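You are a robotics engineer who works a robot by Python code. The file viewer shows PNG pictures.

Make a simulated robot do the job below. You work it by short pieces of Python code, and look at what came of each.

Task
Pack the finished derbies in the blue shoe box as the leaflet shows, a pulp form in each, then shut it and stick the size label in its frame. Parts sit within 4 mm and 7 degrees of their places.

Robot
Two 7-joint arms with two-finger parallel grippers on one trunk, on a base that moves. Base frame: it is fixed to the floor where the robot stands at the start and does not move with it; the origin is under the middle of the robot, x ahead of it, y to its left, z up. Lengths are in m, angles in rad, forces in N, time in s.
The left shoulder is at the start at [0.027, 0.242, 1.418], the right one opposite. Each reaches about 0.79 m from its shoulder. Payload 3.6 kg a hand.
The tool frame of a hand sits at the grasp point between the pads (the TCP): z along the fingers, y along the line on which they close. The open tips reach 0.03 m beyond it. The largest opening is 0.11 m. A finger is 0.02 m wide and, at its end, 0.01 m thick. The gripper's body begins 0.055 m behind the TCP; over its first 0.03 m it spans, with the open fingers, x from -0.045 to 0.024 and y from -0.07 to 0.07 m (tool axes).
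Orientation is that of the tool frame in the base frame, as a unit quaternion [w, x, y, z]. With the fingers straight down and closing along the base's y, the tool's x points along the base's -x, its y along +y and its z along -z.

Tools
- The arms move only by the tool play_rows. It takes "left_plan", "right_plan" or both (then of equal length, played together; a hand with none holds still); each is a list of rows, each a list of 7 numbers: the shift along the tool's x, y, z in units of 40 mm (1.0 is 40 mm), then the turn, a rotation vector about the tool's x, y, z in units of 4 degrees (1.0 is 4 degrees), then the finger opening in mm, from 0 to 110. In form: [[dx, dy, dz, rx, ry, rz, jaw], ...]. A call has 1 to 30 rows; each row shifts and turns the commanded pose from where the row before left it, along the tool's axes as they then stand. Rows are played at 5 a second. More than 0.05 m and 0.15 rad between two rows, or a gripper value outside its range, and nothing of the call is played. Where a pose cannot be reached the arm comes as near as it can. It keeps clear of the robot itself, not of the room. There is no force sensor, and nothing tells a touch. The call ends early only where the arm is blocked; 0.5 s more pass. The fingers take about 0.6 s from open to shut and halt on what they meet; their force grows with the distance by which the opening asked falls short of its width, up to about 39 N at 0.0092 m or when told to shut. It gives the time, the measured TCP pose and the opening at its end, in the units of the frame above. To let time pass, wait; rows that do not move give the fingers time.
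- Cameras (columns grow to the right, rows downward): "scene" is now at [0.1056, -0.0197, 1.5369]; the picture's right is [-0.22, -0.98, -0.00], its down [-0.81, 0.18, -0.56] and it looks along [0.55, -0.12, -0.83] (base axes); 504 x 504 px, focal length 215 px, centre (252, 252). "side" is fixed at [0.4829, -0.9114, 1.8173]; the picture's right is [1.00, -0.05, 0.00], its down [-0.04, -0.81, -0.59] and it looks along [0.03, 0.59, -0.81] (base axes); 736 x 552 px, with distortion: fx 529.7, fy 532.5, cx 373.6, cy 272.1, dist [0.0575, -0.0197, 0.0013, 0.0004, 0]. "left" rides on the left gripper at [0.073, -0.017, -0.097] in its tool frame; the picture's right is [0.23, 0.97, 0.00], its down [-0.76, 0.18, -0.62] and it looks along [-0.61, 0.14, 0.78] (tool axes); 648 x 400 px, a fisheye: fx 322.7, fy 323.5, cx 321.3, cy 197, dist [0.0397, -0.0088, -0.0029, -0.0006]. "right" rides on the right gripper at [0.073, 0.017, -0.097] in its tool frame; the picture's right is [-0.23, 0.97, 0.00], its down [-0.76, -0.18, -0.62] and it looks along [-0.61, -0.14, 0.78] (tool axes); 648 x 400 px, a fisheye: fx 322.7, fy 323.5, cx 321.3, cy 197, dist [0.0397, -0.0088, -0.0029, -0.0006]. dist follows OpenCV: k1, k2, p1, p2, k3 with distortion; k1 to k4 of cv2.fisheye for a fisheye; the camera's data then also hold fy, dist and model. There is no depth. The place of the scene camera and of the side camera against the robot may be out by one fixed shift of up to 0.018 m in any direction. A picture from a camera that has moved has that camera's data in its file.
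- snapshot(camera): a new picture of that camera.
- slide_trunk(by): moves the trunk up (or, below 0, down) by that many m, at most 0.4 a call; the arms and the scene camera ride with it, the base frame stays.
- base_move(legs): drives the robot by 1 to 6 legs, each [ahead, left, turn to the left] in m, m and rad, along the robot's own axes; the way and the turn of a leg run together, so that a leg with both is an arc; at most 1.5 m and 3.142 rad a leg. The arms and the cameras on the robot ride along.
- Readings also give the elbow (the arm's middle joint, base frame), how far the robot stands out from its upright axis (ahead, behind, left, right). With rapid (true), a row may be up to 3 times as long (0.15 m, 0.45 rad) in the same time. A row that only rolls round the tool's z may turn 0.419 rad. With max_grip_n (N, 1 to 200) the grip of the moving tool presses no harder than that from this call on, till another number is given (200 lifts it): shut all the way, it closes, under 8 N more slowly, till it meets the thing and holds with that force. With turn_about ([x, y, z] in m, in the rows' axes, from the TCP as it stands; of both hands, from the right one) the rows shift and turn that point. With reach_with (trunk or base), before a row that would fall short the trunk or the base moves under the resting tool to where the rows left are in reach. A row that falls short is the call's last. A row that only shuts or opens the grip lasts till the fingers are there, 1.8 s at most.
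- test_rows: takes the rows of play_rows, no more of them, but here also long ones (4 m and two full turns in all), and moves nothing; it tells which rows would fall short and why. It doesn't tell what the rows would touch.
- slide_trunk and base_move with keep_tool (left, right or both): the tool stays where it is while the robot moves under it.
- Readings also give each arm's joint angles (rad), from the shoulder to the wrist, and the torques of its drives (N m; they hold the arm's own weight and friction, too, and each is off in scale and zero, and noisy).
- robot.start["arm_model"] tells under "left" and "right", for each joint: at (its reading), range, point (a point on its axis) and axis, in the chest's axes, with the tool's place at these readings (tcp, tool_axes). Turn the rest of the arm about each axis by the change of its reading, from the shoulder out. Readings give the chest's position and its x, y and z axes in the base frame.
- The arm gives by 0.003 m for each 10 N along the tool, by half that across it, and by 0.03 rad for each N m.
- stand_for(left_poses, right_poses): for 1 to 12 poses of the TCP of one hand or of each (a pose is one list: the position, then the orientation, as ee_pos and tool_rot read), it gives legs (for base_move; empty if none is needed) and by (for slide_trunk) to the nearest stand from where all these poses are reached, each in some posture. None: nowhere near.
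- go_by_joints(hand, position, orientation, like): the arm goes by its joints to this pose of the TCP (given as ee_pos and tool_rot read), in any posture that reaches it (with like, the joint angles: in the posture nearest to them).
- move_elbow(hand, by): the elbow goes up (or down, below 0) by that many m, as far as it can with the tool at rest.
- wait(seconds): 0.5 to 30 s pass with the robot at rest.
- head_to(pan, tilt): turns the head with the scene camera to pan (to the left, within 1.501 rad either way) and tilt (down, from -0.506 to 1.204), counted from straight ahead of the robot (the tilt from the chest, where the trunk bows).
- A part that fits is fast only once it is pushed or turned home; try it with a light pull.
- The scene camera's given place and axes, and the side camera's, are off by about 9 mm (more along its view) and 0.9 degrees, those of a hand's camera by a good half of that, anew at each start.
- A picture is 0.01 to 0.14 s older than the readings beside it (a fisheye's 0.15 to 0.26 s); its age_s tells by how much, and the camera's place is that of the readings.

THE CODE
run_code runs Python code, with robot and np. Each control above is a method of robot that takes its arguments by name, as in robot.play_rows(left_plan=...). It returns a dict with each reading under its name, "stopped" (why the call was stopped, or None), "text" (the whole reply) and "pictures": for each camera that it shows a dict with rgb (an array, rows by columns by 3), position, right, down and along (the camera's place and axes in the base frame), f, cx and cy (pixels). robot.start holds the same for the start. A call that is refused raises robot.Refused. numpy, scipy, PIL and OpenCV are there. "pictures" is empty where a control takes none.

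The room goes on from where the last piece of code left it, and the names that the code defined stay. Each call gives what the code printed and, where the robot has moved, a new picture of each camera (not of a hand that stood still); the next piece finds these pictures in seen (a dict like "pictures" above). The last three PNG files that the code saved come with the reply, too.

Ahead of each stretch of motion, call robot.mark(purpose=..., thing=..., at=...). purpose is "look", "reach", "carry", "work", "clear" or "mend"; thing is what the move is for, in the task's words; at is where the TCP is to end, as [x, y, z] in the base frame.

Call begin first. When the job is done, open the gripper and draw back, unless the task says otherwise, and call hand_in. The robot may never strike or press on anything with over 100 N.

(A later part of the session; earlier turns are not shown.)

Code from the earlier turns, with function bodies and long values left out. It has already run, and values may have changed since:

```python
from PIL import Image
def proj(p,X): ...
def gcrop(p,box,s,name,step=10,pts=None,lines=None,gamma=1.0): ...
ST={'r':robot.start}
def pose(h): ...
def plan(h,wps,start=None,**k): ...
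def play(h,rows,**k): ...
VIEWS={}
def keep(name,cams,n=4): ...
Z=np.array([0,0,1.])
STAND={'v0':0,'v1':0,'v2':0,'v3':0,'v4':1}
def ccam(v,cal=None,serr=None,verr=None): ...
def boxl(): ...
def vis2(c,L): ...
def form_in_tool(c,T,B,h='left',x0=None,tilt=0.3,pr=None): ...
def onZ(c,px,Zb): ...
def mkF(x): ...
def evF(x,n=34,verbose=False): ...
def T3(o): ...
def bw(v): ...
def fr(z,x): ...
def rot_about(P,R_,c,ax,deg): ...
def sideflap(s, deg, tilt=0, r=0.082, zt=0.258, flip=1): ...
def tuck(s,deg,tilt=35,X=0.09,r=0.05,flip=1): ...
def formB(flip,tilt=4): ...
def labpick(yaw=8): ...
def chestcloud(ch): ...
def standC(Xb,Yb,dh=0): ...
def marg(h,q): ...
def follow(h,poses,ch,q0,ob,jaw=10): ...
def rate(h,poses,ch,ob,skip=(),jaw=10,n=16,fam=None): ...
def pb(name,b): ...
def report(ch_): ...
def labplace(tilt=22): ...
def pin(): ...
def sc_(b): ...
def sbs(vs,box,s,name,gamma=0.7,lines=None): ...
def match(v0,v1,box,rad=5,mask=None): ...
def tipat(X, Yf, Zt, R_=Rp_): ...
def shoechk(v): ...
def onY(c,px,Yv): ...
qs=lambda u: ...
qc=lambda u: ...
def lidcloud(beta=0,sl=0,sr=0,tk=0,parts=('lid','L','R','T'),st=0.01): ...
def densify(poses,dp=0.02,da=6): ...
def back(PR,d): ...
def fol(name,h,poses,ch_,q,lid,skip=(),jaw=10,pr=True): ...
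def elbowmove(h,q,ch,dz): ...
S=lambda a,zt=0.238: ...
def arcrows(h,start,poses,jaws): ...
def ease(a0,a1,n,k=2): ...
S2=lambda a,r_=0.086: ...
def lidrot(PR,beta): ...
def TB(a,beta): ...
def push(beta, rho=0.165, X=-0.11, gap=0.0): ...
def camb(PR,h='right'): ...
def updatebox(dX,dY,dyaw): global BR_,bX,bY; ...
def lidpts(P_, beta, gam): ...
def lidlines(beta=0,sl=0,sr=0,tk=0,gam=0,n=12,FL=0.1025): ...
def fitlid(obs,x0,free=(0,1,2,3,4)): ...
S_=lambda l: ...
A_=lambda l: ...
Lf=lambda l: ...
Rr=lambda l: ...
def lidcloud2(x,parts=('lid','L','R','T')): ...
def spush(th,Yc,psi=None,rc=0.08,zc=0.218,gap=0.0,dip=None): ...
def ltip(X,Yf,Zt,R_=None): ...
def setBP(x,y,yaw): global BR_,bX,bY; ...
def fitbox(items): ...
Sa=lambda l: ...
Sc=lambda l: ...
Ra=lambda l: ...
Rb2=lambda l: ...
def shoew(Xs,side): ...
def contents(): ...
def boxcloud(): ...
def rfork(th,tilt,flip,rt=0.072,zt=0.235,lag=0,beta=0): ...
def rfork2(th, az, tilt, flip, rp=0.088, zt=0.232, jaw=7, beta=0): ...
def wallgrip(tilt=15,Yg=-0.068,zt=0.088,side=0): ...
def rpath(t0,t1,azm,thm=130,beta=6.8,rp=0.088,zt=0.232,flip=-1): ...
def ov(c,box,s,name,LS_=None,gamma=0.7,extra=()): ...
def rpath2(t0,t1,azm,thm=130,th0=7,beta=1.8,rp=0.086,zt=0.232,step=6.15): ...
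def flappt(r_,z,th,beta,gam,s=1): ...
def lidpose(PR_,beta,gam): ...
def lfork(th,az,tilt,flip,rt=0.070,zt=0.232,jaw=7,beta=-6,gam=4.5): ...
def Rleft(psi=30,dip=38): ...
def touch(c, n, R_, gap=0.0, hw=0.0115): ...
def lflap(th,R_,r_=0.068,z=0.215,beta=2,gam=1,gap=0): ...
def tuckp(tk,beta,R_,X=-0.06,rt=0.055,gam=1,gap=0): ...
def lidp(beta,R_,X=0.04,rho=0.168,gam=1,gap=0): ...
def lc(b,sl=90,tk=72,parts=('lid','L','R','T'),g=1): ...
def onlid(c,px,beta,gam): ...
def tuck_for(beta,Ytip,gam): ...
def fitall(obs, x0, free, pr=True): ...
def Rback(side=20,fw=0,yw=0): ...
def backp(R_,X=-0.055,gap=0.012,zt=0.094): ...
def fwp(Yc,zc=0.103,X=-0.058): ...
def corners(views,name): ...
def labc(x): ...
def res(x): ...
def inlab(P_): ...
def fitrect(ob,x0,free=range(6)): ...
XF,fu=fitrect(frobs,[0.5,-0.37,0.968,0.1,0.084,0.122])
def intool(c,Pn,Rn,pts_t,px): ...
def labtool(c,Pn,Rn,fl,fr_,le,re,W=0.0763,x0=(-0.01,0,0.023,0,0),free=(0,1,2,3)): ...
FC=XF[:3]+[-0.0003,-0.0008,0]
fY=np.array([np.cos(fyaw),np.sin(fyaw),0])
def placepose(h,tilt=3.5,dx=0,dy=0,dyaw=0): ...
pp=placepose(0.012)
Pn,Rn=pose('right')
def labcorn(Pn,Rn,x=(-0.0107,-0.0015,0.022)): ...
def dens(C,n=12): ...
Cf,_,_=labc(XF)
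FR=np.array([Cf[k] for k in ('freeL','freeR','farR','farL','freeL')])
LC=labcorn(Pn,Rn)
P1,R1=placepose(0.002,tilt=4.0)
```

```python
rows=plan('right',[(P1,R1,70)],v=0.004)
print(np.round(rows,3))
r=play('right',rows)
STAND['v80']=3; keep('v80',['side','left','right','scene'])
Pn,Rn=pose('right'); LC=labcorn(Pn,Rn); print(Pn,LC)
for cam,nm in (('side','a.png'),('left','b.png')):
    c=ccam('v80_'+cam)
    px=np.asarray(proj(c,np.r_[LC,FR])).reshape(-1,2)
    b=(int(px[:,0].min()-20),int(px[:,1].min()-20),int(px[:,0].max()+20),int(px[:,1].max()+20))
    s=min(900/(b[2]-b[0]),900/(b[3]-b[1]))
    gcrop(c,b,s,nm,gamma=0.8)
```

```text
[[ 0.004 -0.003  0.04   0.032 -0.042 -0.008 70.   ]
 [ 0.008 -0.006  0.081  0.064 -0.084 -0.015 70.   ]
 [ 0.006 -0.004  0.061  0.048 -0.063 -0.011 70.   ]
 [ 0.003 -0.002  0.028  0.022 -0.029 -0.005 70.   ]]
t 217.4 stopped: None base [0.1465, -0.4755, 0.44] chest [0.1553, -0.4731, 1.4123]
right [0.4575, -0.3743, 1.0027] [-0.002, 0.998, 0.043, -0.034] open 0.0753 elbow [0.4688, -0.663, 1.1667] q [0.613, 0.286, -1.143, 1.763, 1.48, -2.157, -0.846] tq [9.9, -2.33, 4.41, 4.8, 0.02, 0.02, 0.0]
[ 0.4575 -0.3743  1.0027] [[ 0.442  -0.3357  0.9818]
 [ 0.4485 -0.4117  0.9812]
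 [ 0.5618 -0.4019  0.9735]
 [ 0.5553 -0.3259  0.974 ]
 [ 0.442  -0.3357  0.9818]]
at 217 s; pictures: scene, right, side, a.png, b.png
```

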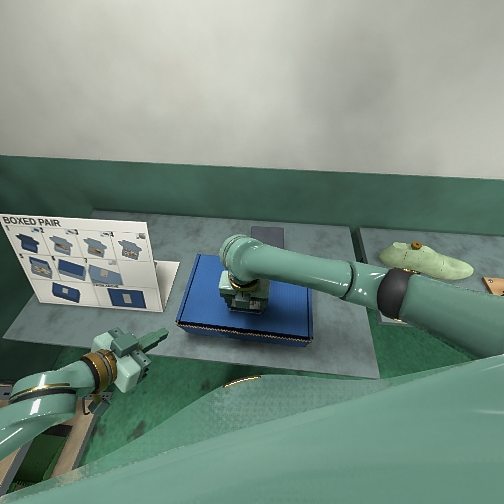

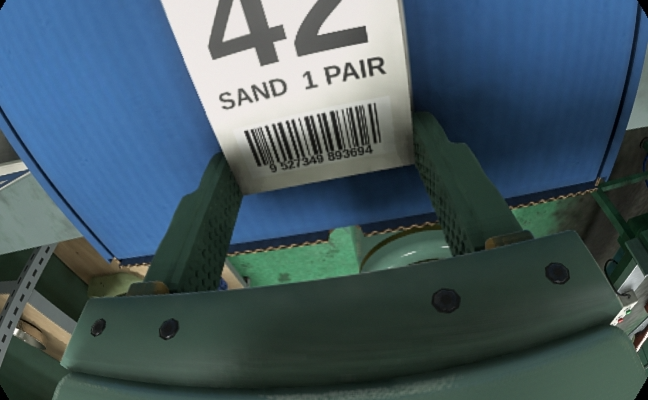

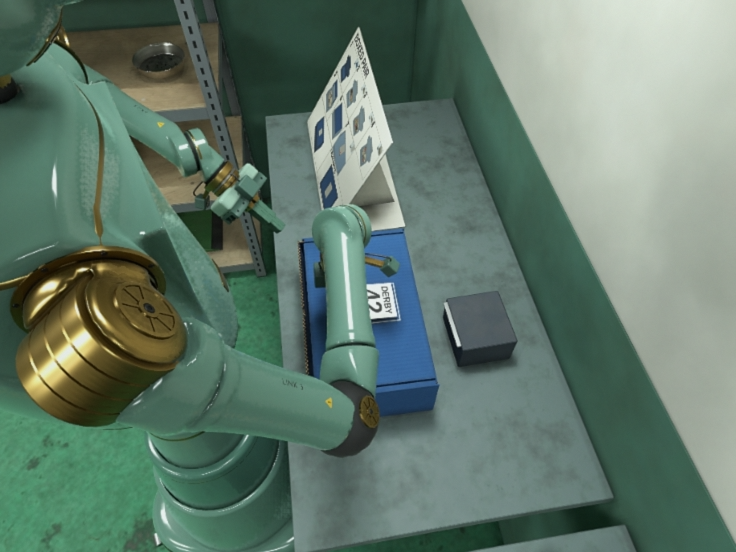

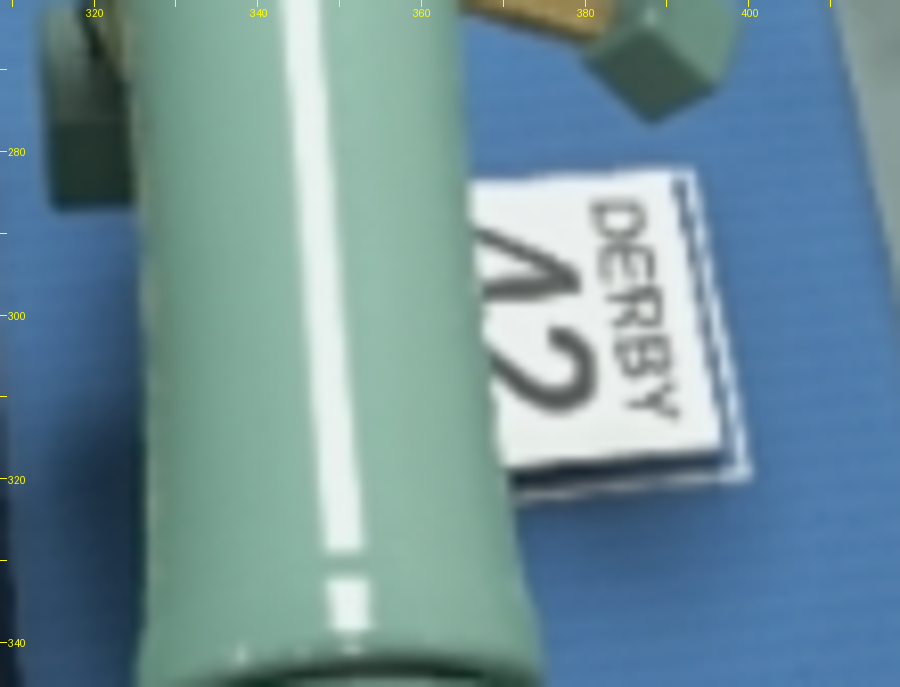

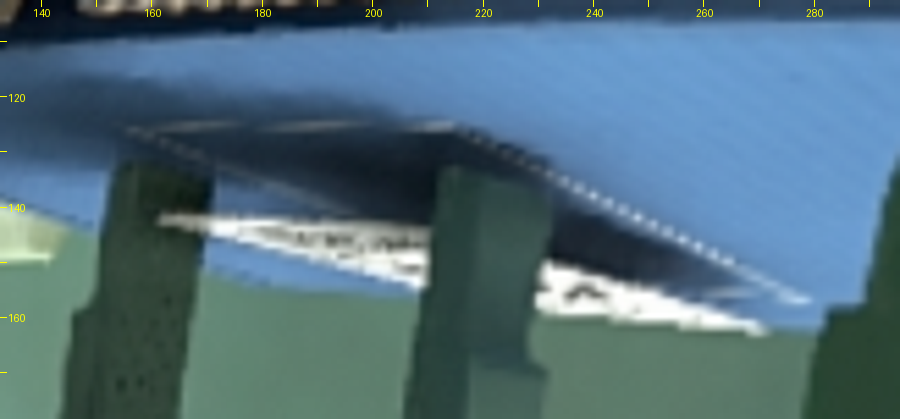

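```python
cS=ccam('v80_side'); cL=ccam('v80_left'); cC=ccam('v80_scene')
gcrop(cS,(362,276,406,328),18,'a.png',step=2,gamma=0.9)
gcrop(cL,(148,118,222,160),13,'b.png',step=2,gamma=0.8)
gcrop(cL,(222,130,290,170),14,'c.png',step=2,gamma=0.8)
for c in (cS,cL):
    print(np.round(np.asarray(proj(c,FR[:4])),1)); print(np.round(np.asarray(proj(c,LC[:4])),1))
```

```text
[[329.3 289.4]
 [333.1 326.5]
 [399.1 318.9]
 [392.2 282.5]]
[[330.7 286.6]
 [334.4 321.1]
 [395.5 316.2]
 [389.3 282.4]]
[[212.4 123.9]
 [153.1 124.1]
 [222.4 151.9]
 [276.1 156. ]]
[[208.  140.3]
 [154.1 137.9]
 [220.4 155.4]
 [270.  159.9]]
at 217 s; pictures: a.png, b.png, c.png
```

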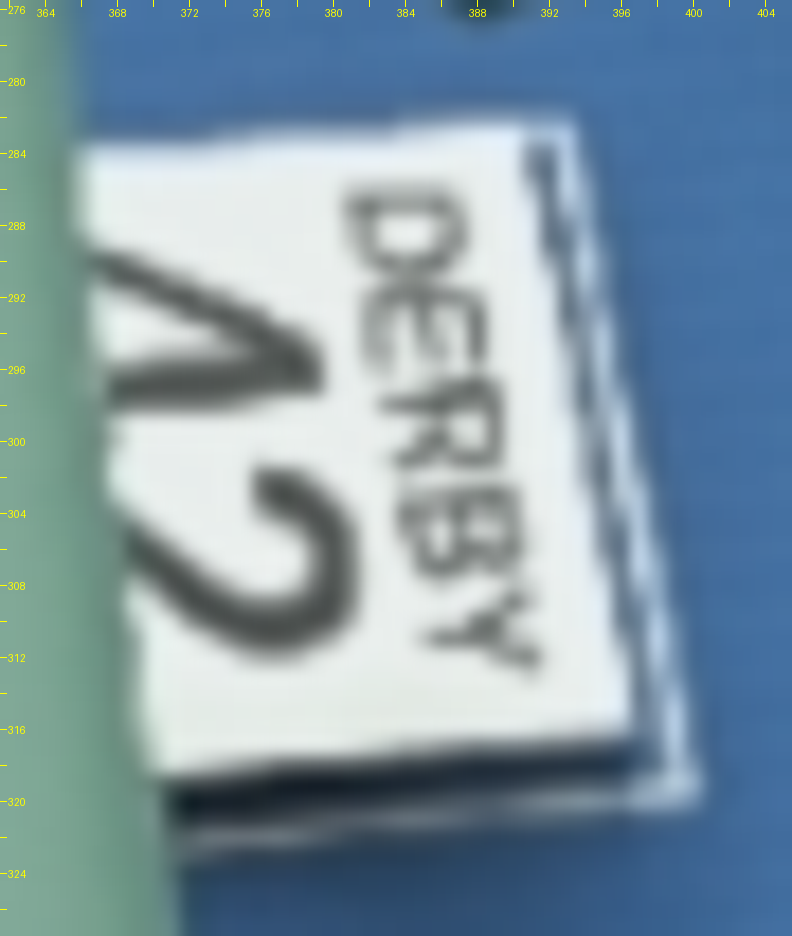

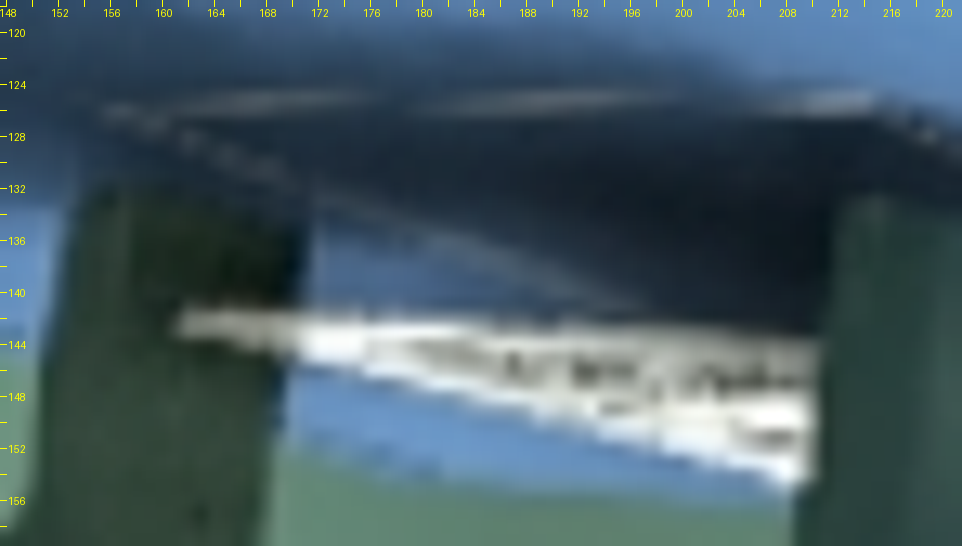

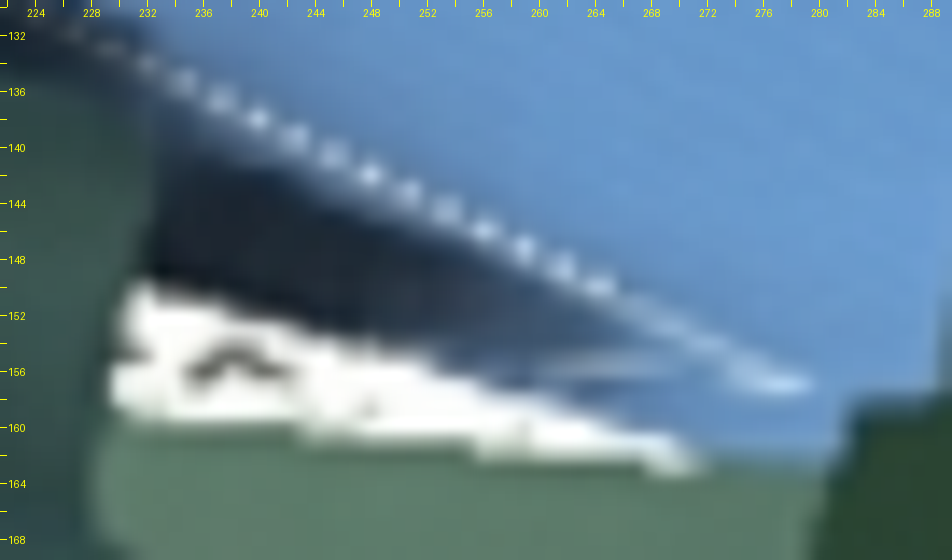

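```python
Pn,Rn=pose('right')
robot.mark(purpose='carry',thing='size label',at=[float(v) for v in Pn+[0,0,-0.0035]])
d=Rn.T@np.array([0,0,-0.0035])/0.04
rows=[[*(d*0.6),0,0,0,70],[*(d*0.4),0,0,0,70],[0,0,0,0,0,0,70],[0,0,0,0,0,0,88]]
r=play('right',[[float(v) for v in x] for x in rows])
STAND['v81']=3; keep('v81',['side','left','right','scene'])
cS=ccam('v81_side'); cL=ccam('v81_left')
gcrop(cS,(362,276,406,328),18,'a.png',step=2,gamma=0.9)
gcrop(cL,(140,110,295,175),6,'b.png',step=5,gamma=0.8)
```

```text
t 218.5 stopped: None base [0.1465, -0.4755, 0.44] chest [0.1553, -0.4731, 1.4123]
right [0.4583, -0.3745, 0.9976] [-0.001, 0.998, 0.043, -0.037] open 0.0883 elbow [0.4649, -0.6641, 1.1615] q [0.609, 0.283, -1.141, 1.747, 1.473, -2.147, -0.864] tq [9.66, -2.51, 3.89, 5.2, 0.17, 0.01, 0.03]
at 219 s; pictures: scene, right, side, a.png, b.png
```

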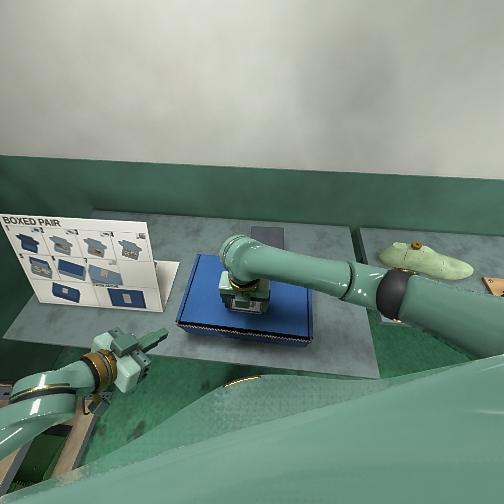

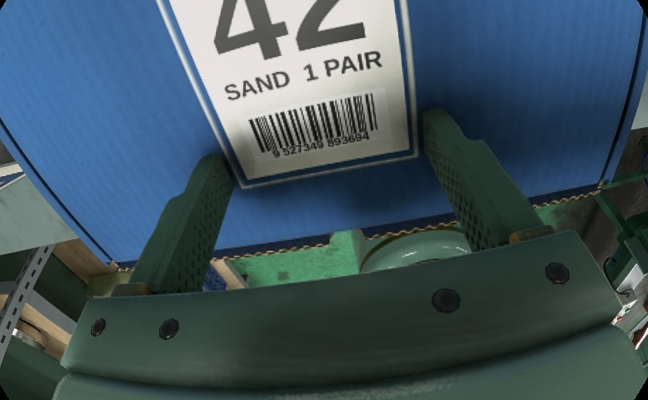

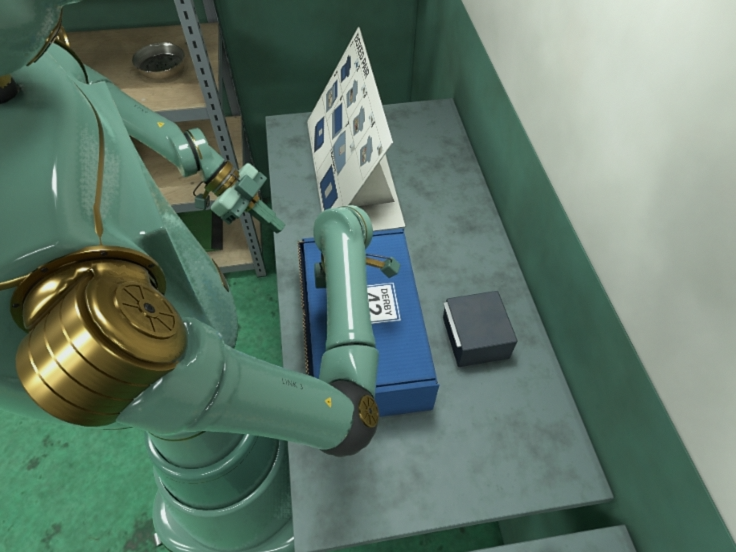

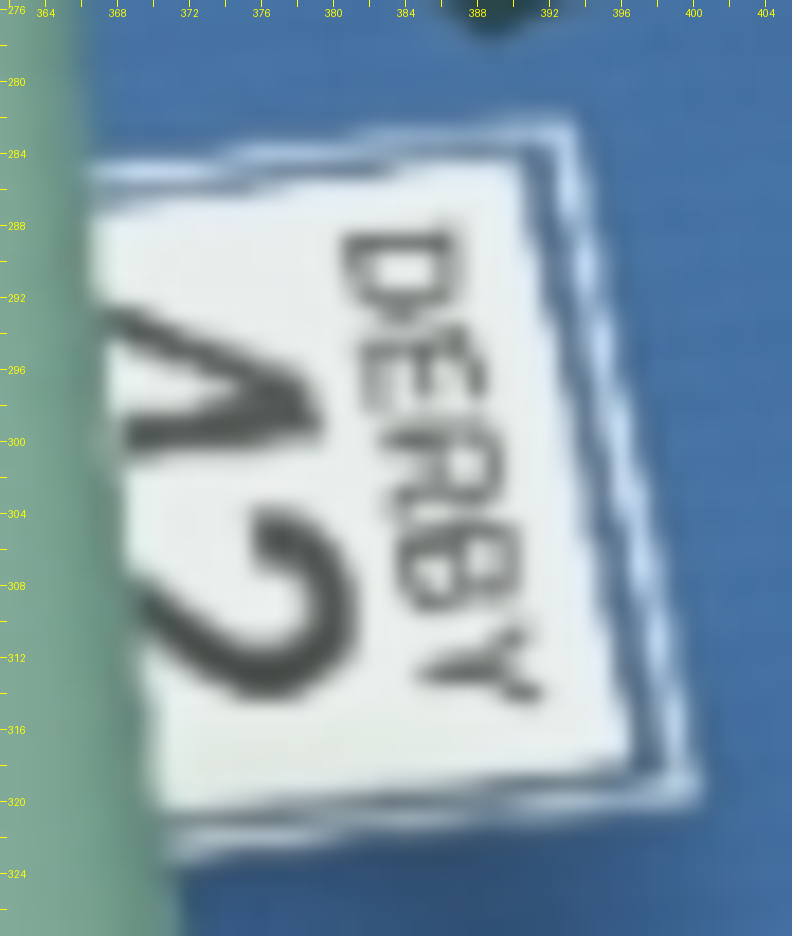

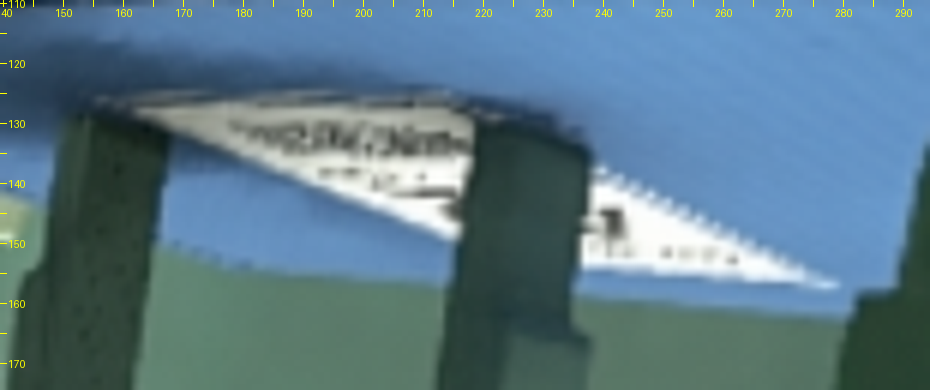

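```python
cR=ccam('v81_right')
gcrop(cR,(140,0,440,200),3.3,'a.png',step=10,gamma=0.8)
Pn,Rn=pose('right')
Rp=fr(-Z,fY)
print(Rn,Rp)
Pc=FC+[0,0,0.031]
wps=[(Pn+[0,0,0.014],Rn,88),(Pc+[0,0,0.016],Rp,0),(Pc+[0,0,0.003],Rp,0)]
rows=plan('right',wps,v=0.015,blend=0.006)
print(np.round(rows,2))
print(robot.test_rows(right_plan=rows)['text'])
```

```text
[[ 0.9936  0.0858 -0.074 ]
 [ 0.086  -0.9963 -0.0012]
 [-0.0738 -0.0052 -0.9973]] [[ 0.9963  0.0863 -0.    ]
 [ 0.0863 -0.9963 -0.    ]
 [ 0.      0.     -1.    ]]
[[-0.01 -0.   -0.15  0.    0.    0.   88.  ]
 [ 0.14 -0.01 -0.22 -0.01  0.15 -0.   75.85]
 [ 0.3  -0.01 -0.04 -0.02  0.28 -0.   52.34]
 [ 0.3  -0.01 -0.03 -0.02  0.28 -0.   28.83]
 [ 0.3  -0.01 -0.01 -0.02  0.28 -0.    5.41]
 [ 0.07 -0.    0.2  -0.    0.07 -0.    0.  ]
 [ 0.    0.    0.11  0.    0.    0.    0.  ]]
every row is in reach
at 219 s; pictures: scene, side, a.png
```

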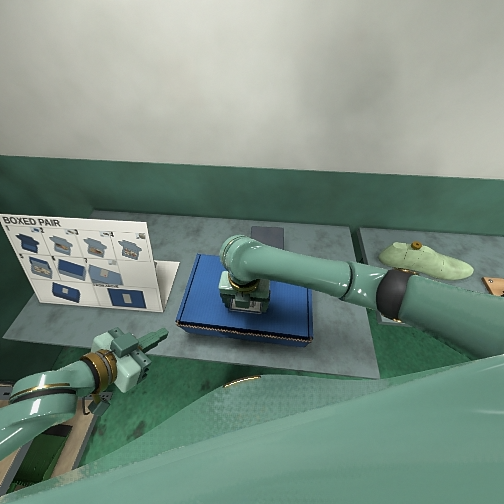

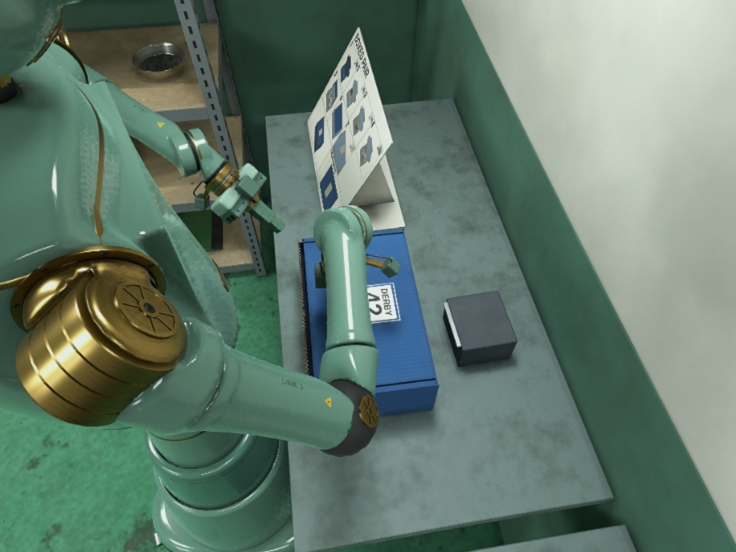

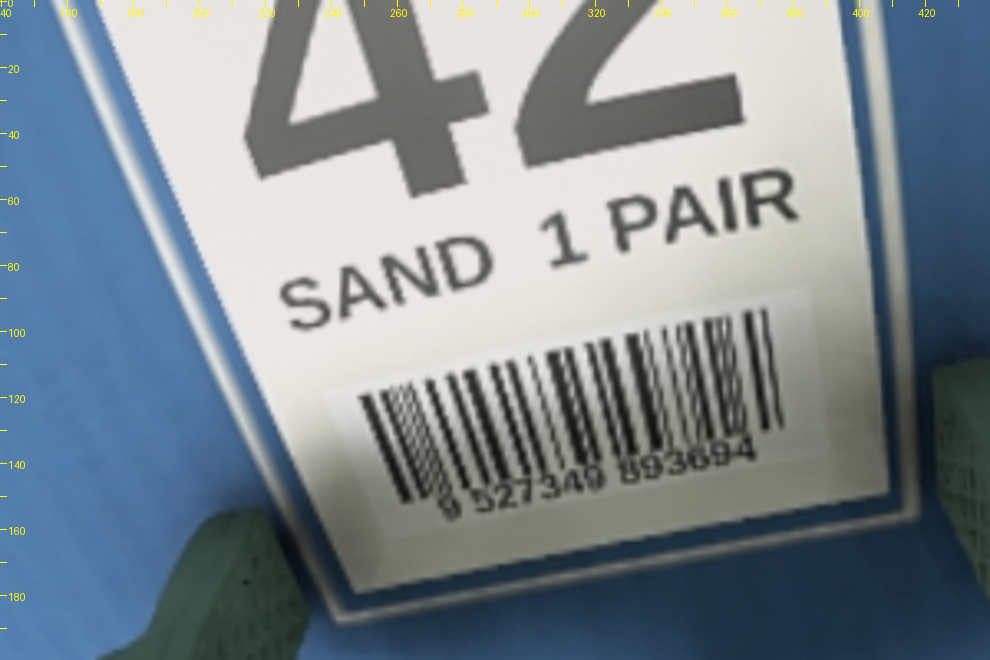

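```python
robot.mark(purpose='work',thing='size label',at=[float(v) for v in Pc+[0,0,-0.003]])
rows[1][6]=84.0; rows[2][6]=50.; rows[3][6]=15.; rows[4][6]=0.
r=play('right',rows,max_grip_n=200)
STAND['v82']=3; keep('v82',['side','left','right','scene'])
tq0=np.array(ST['r']['right joint torques']) if 'right joint torques' in ST['r'] else None
print([k for k in ST['r'].keys()])
cL=ccam('v82_left')
gcrop(cL,(140,100,295,175),6,'b.png',step=5,gamma=0.8)
```

```text
t 220.2 stopped: None base [0.1465, -0.4755, 0.44] chest [0.1552, -0.4731, 1.4126]
right [0.5013, -0.3692, 1.0019] [-0.001, 0.999, 0.043, -0.001] open 0.0 elbow [0.472, -0.6547, 1.1757] q [0.651, 0.281, -1.103, 1.672, 1.419, -2.122, -0.96] tq [10.57, -1.09, 4.5, 5.12, -0.06, -0.03, 0.0]
['stopped', 'text', 't', 'left_ee_pos', 'left_tool_rot', 'left_opening', 'left_joint angles', 'left_joint torques', 'left_elbow', 'right_ee_pos', 'right_tool_rot', 'right_opening', 'right_joint angles', 'right_joint torques', 'right_elbow', 'trunk travel left (down, up)', 'robot x, y, heading', 'stands out', 'chest position', 'chest axes', 'head pan, tilt', 'pictures', 'arm_model', "left joints allow a turn about the tool's z of", 'stopped in row 7 (left hand)', 'stopped (left hand)', "right joints allow a turn about the tool's z of", 'stopped in row 9 (right hand)']
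at 220 s; pictures: scene, right, side, b.png
```

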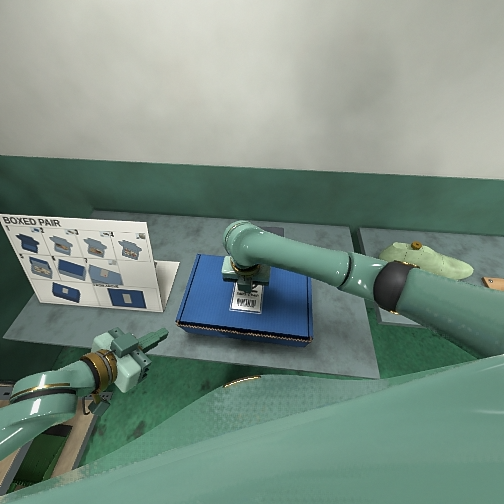

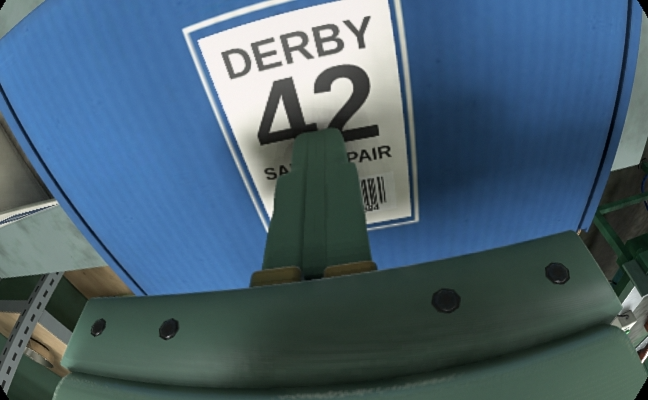

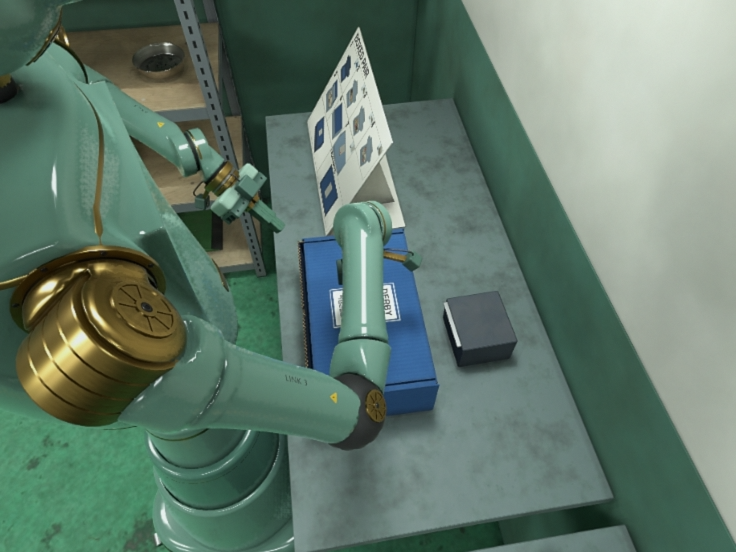

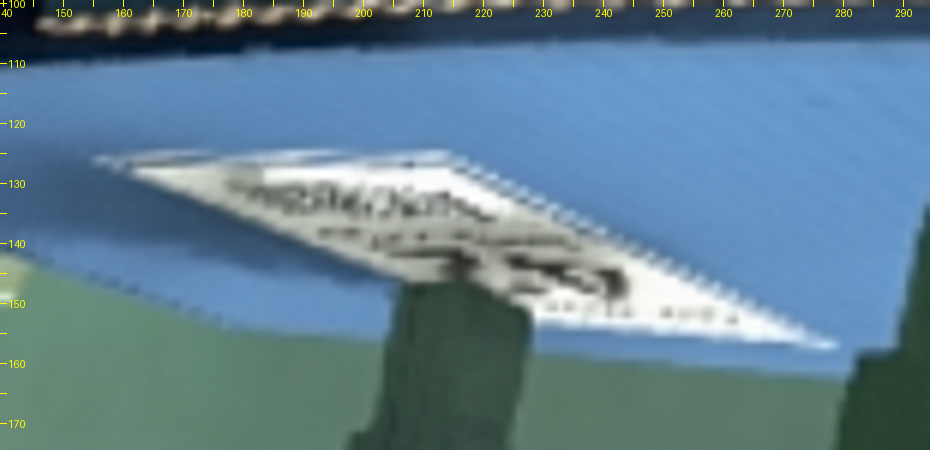

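```python
tq0=np.array(ST['r']['right_joint torques']); q0=np.array(ST['r']['right_joint angles'])
robot.mark(purpose='work',thing='size label',at=[0.502,-0.369,0.995])
rows=[[0,0,0.08,0,0,0,0],[0,0,0.07,0,0,0,0],[0,0,0.05,0,0,0,0],[0,0,0,0,0,0,0]]
r=play('right',rows)
STAND['v83']=3; keep('v83',['side','left','right','scene'])
print(np.array(ST['r']['right_joint torques'])-tq0)
a=gcrop(ccam('v82_left'),(100,70,330,175),4,None,step=10,gamma=0.8); b=gcrop(ccam('v83_left'),(100,70,330,175),4,None,step=10,gamma=0.8)
im=Image.new('RGB',(a.width,a.height*2)); im.paste(a,(0,0)); im.paste(b,(0,a.height)); im.save('b.png')
```

```text
t 221.3 stopped: None base [0.1465, -0.4755, 0.44] chest [0.155, -0.4734, 1.4127]
right [0.5026, -0.3696, 0.9954] [-0.001, 0.999, 0.044, -0.001] open 0.0 elbow [0.4752, -0.6567, 1.1694] q [0.642, 0.278, -1.105, 1.656, 1.395, -2.098, -0.981] tq [9.7, -2.33, 3.79, 4.17, -0.06, 0.16, 0.0]
[-0.87 -1.24 -0.71 -0.95  0.    0.19  0.  ]
at 221 s; pictures: scene, right, side, b.png
```

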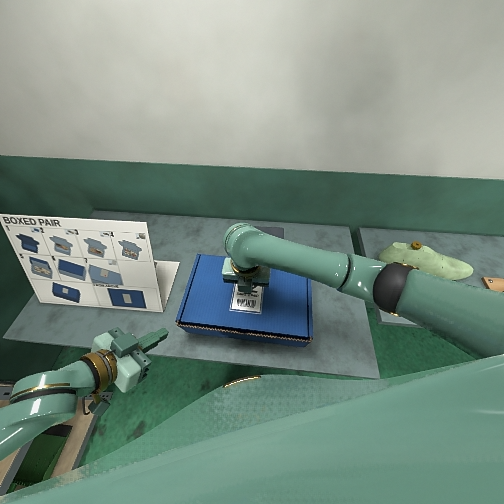

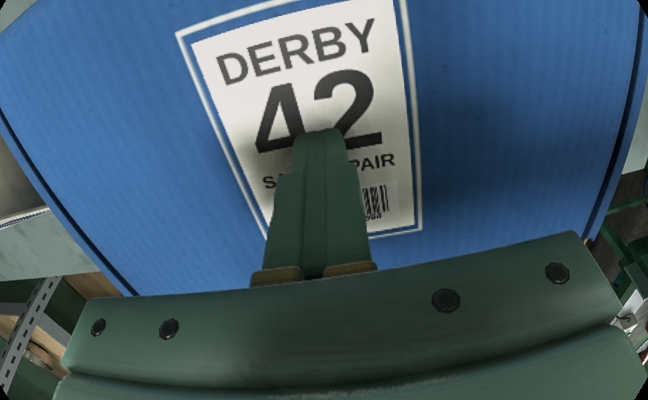

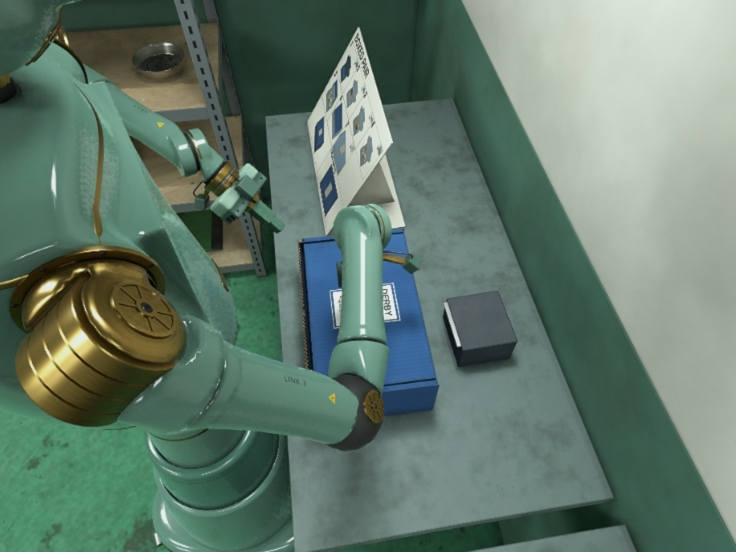

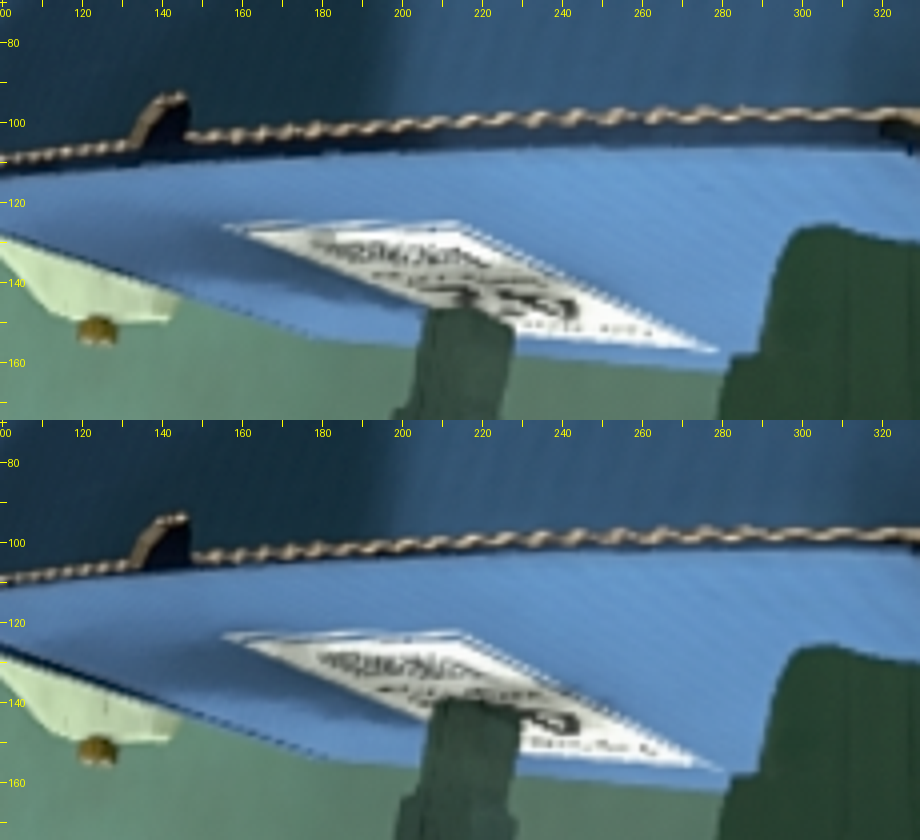

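```python
robot.mark(purpose='work',thing='size label',at=[0.502,-0.369,0.992])
rows=[[0,0,0.05,0,0,0,0],[0,0,0.04,0,0,0,0],[0,0,0,0,0,0,0]]
r=play('right',rows)
STAND['v84']=3; keep('v84',['side','left','right','scene'])
print(np.array(ST['r']['right_joint torques'])-tq0)
ims=[gcrop(ccam(v+'_left'),(100,80,330,170),4,None,step=10,gamma=0.8) for v in ('v82','v83','v84')]
im=Image.new('RGB',(ims[0].width,ims[0].height*3))
for i,a in enumerate(ims): im.paste(a,(0,a.height*i))
im.save('b.png')
```

```text
t 222.1 stopped: None base [0.1465, -0.4755, 0.44] chest [0.1538, -0.4742, 1.4129]
right [0.5025, -0.3696, 0.9952] [-0.001, 0.999, 0.045, 0.001] open 0.0 elbow [0.473, -0.6578, 1.1717] q [0.642, 0.278, -1.107, 1.655, 1.389, -2.096, -0.983] tq [8.2, -1.4, 2.6, 3.01, -0.06, 0.24, 0.04]
[-2.37 -0.31 -1.9  -2.11  0.    0.27  0.04]
at 222 s; pictures: scene, side, b.png
```

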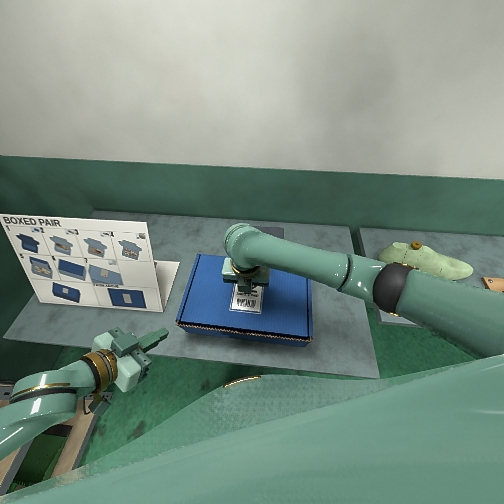

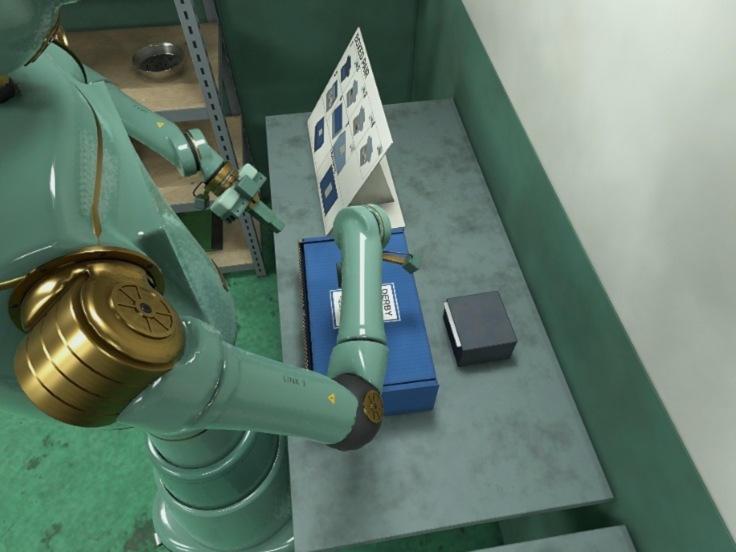

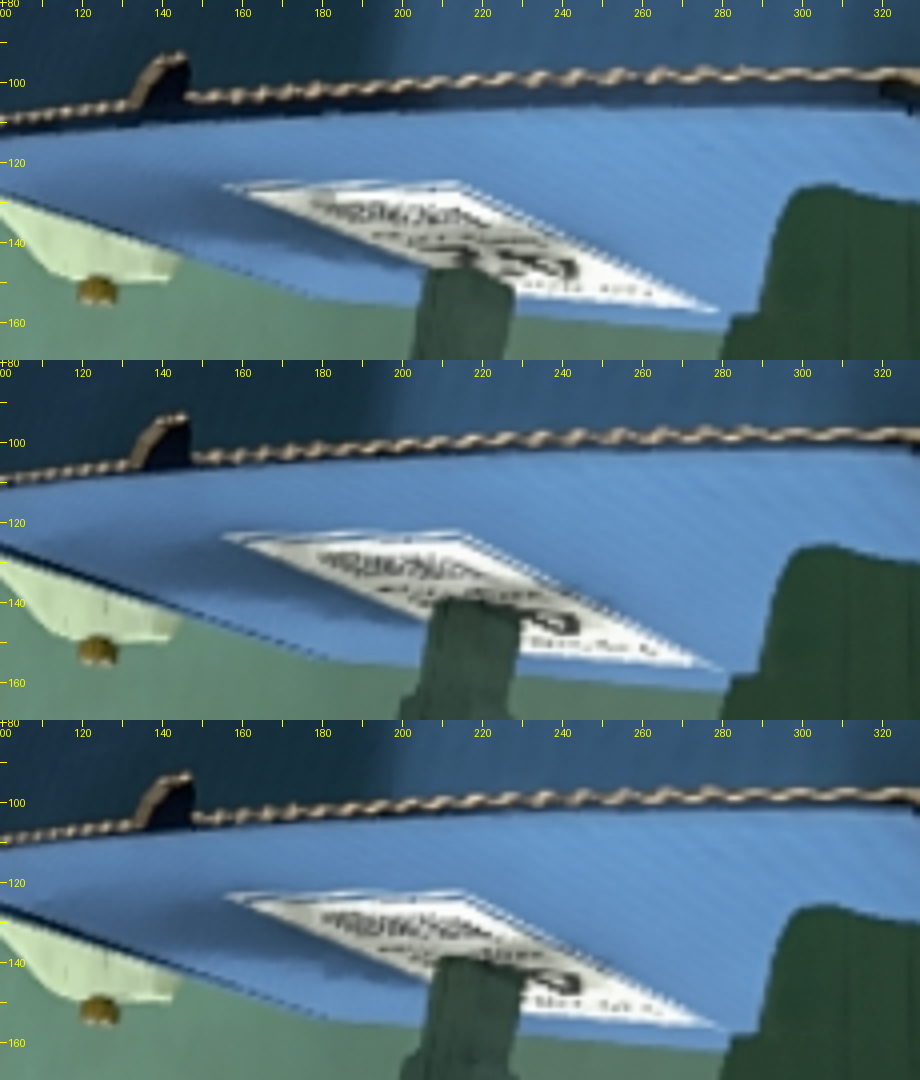

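```python
robot.mark(purpose='work',thing='size label',at=[0.502,-0.369,0.994])
rows=[[0,0,0.06,0,0,0,0],[0,0,0.045,0,0,0,0],[0,0,0,0,0,0,0],[0,0,0,0,0,0,0]]
r=play('right',rows)
STAND['v85']=3; keep('v85',['side','left','right','scene'])
print(np.array(ST['r']['right_joint torques'])-tq0)
ims=[gcrop(ccam(v+'_left'),(100,80,330,170),4,None,step=10,gamma=0.8) for v in ('v82','v84','v85')]
im=Image.new('RGB',(ims[0].width,ims[0].height*3))
for i,a in enumerate(ims): im.paste(a,(0,a.height*i))
im.save('b.png')
ims=[gcrop(ccam(v+'_right'),(150,0,450,250),2,None,step=10,gamma=0.8) for v in ('v83','v85')]
im=Image.new('RGB',(ims[0].width*2,ims[0].height))
for i,a in enumerate(ims): im.paste(a,(a.width*i,0))
im.save('a.png')
```

```text
t 223.0 stopped: None base [0.1465, -0.4755, 0.44] chest [0.1537, -0.4741, 1.4148]
right [0.5025, -0.3696, 0.9949] [-0.001, 0.999, 0.045, 0.002] open 0.0 elbow [0.4753, -0.6539, 1.1716] q [0.642, 0.276, -1.107, 1.651, 1.386, -2.093, -0.988] tq [4.95, -0.56, 0.62, 0.48, -0.17, 0.58, 0.03]
[-5.62  0.53 -3.88 -4.64 -0.11  0.61  0.03]
at 223 s; pictures: scene, side, b.png, a.png
```

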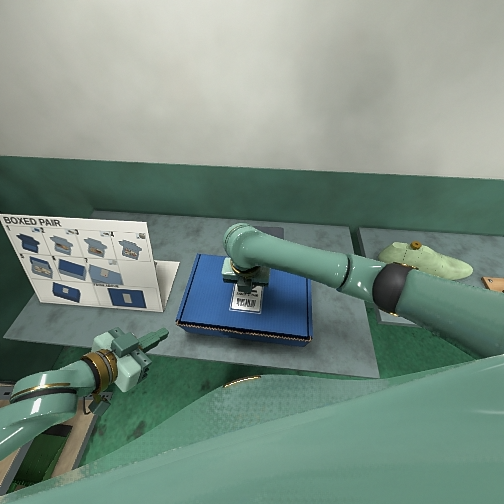

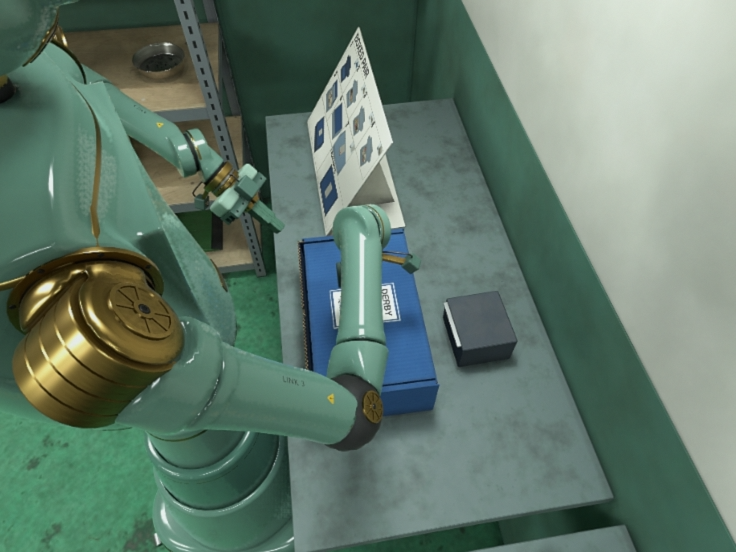

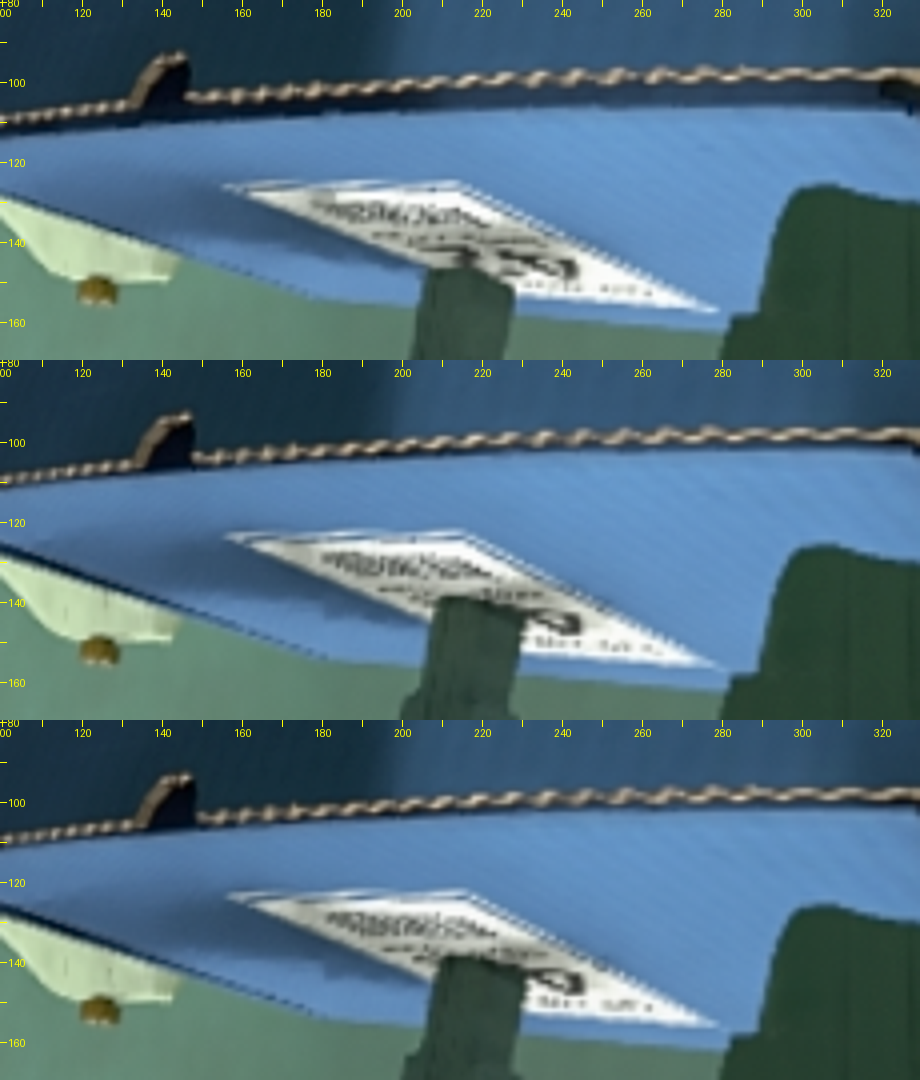

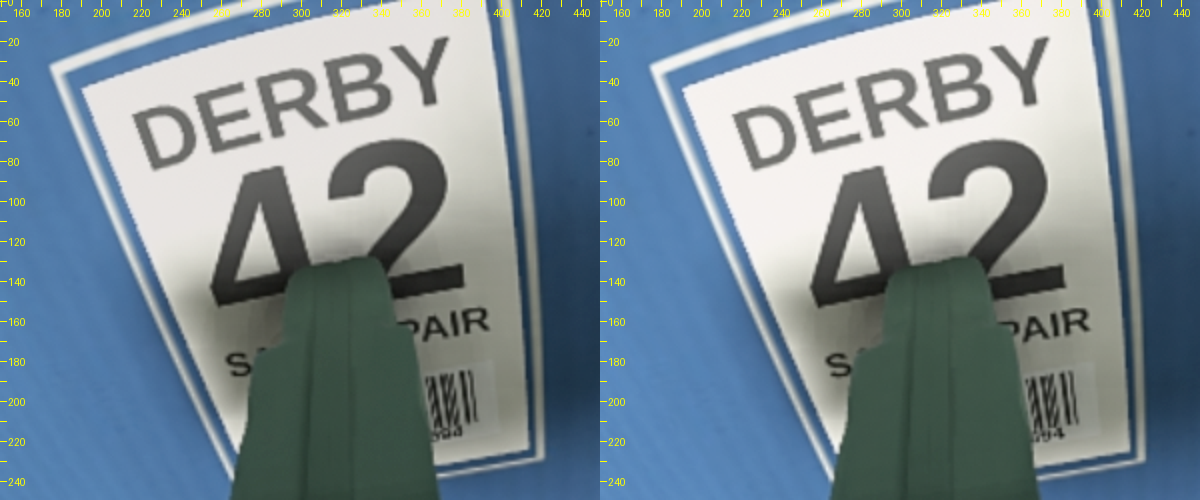

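```python
robot.mark(purpose='work',thing='size label',at=[0.5065,-0.369,0.9955])
rows=[[0,0,-0.1,0,0,0,0],[0.0,0,-0.06,0,0,0,0],[0.05,0,0,0,0,0,0],[0.05,0,0,0,0,0,0]]
r=play('right',rows)
STAND['v86']=3; keep('v86',['side','left','right','scene'])
print(np.array(ST['r']['right_joint torques'])-tq0)
ims=[gcrop(ccam(v+'_right'),(150,0,450,250),2,None,step=10,gamma=0.8) for v in ('v85','v86')]
im=Image.new('RGB',(ims[0].width*2,ims[0].height))
for i,a in enumerate(ims): im.paste(a,(a.width*i,0))
im.save('a.png')
```

```text
t 224.2 stopped: None base [0.1465, -0.4755, 0.44] chest [0.1543, -0.4729, 1.413]
right [0.5047, -0.3677, 0.9957] [0.0, 0.999, 0.044, -0.002] open 0.0 elbow [0.4737, -0.6576, 1.1738] q [0.649, 0.276, -1.103, 1.642, 1.398, -2.093, -0.991] tq [10.0, -1.2, 3.81, 3.26, -0.66, 0.02, 0.04]
[-0.57 -0.11 -0.69 -1.86 -0.6   0.05  0.04]
at 224 s; pictures: scene, side, a.png
```

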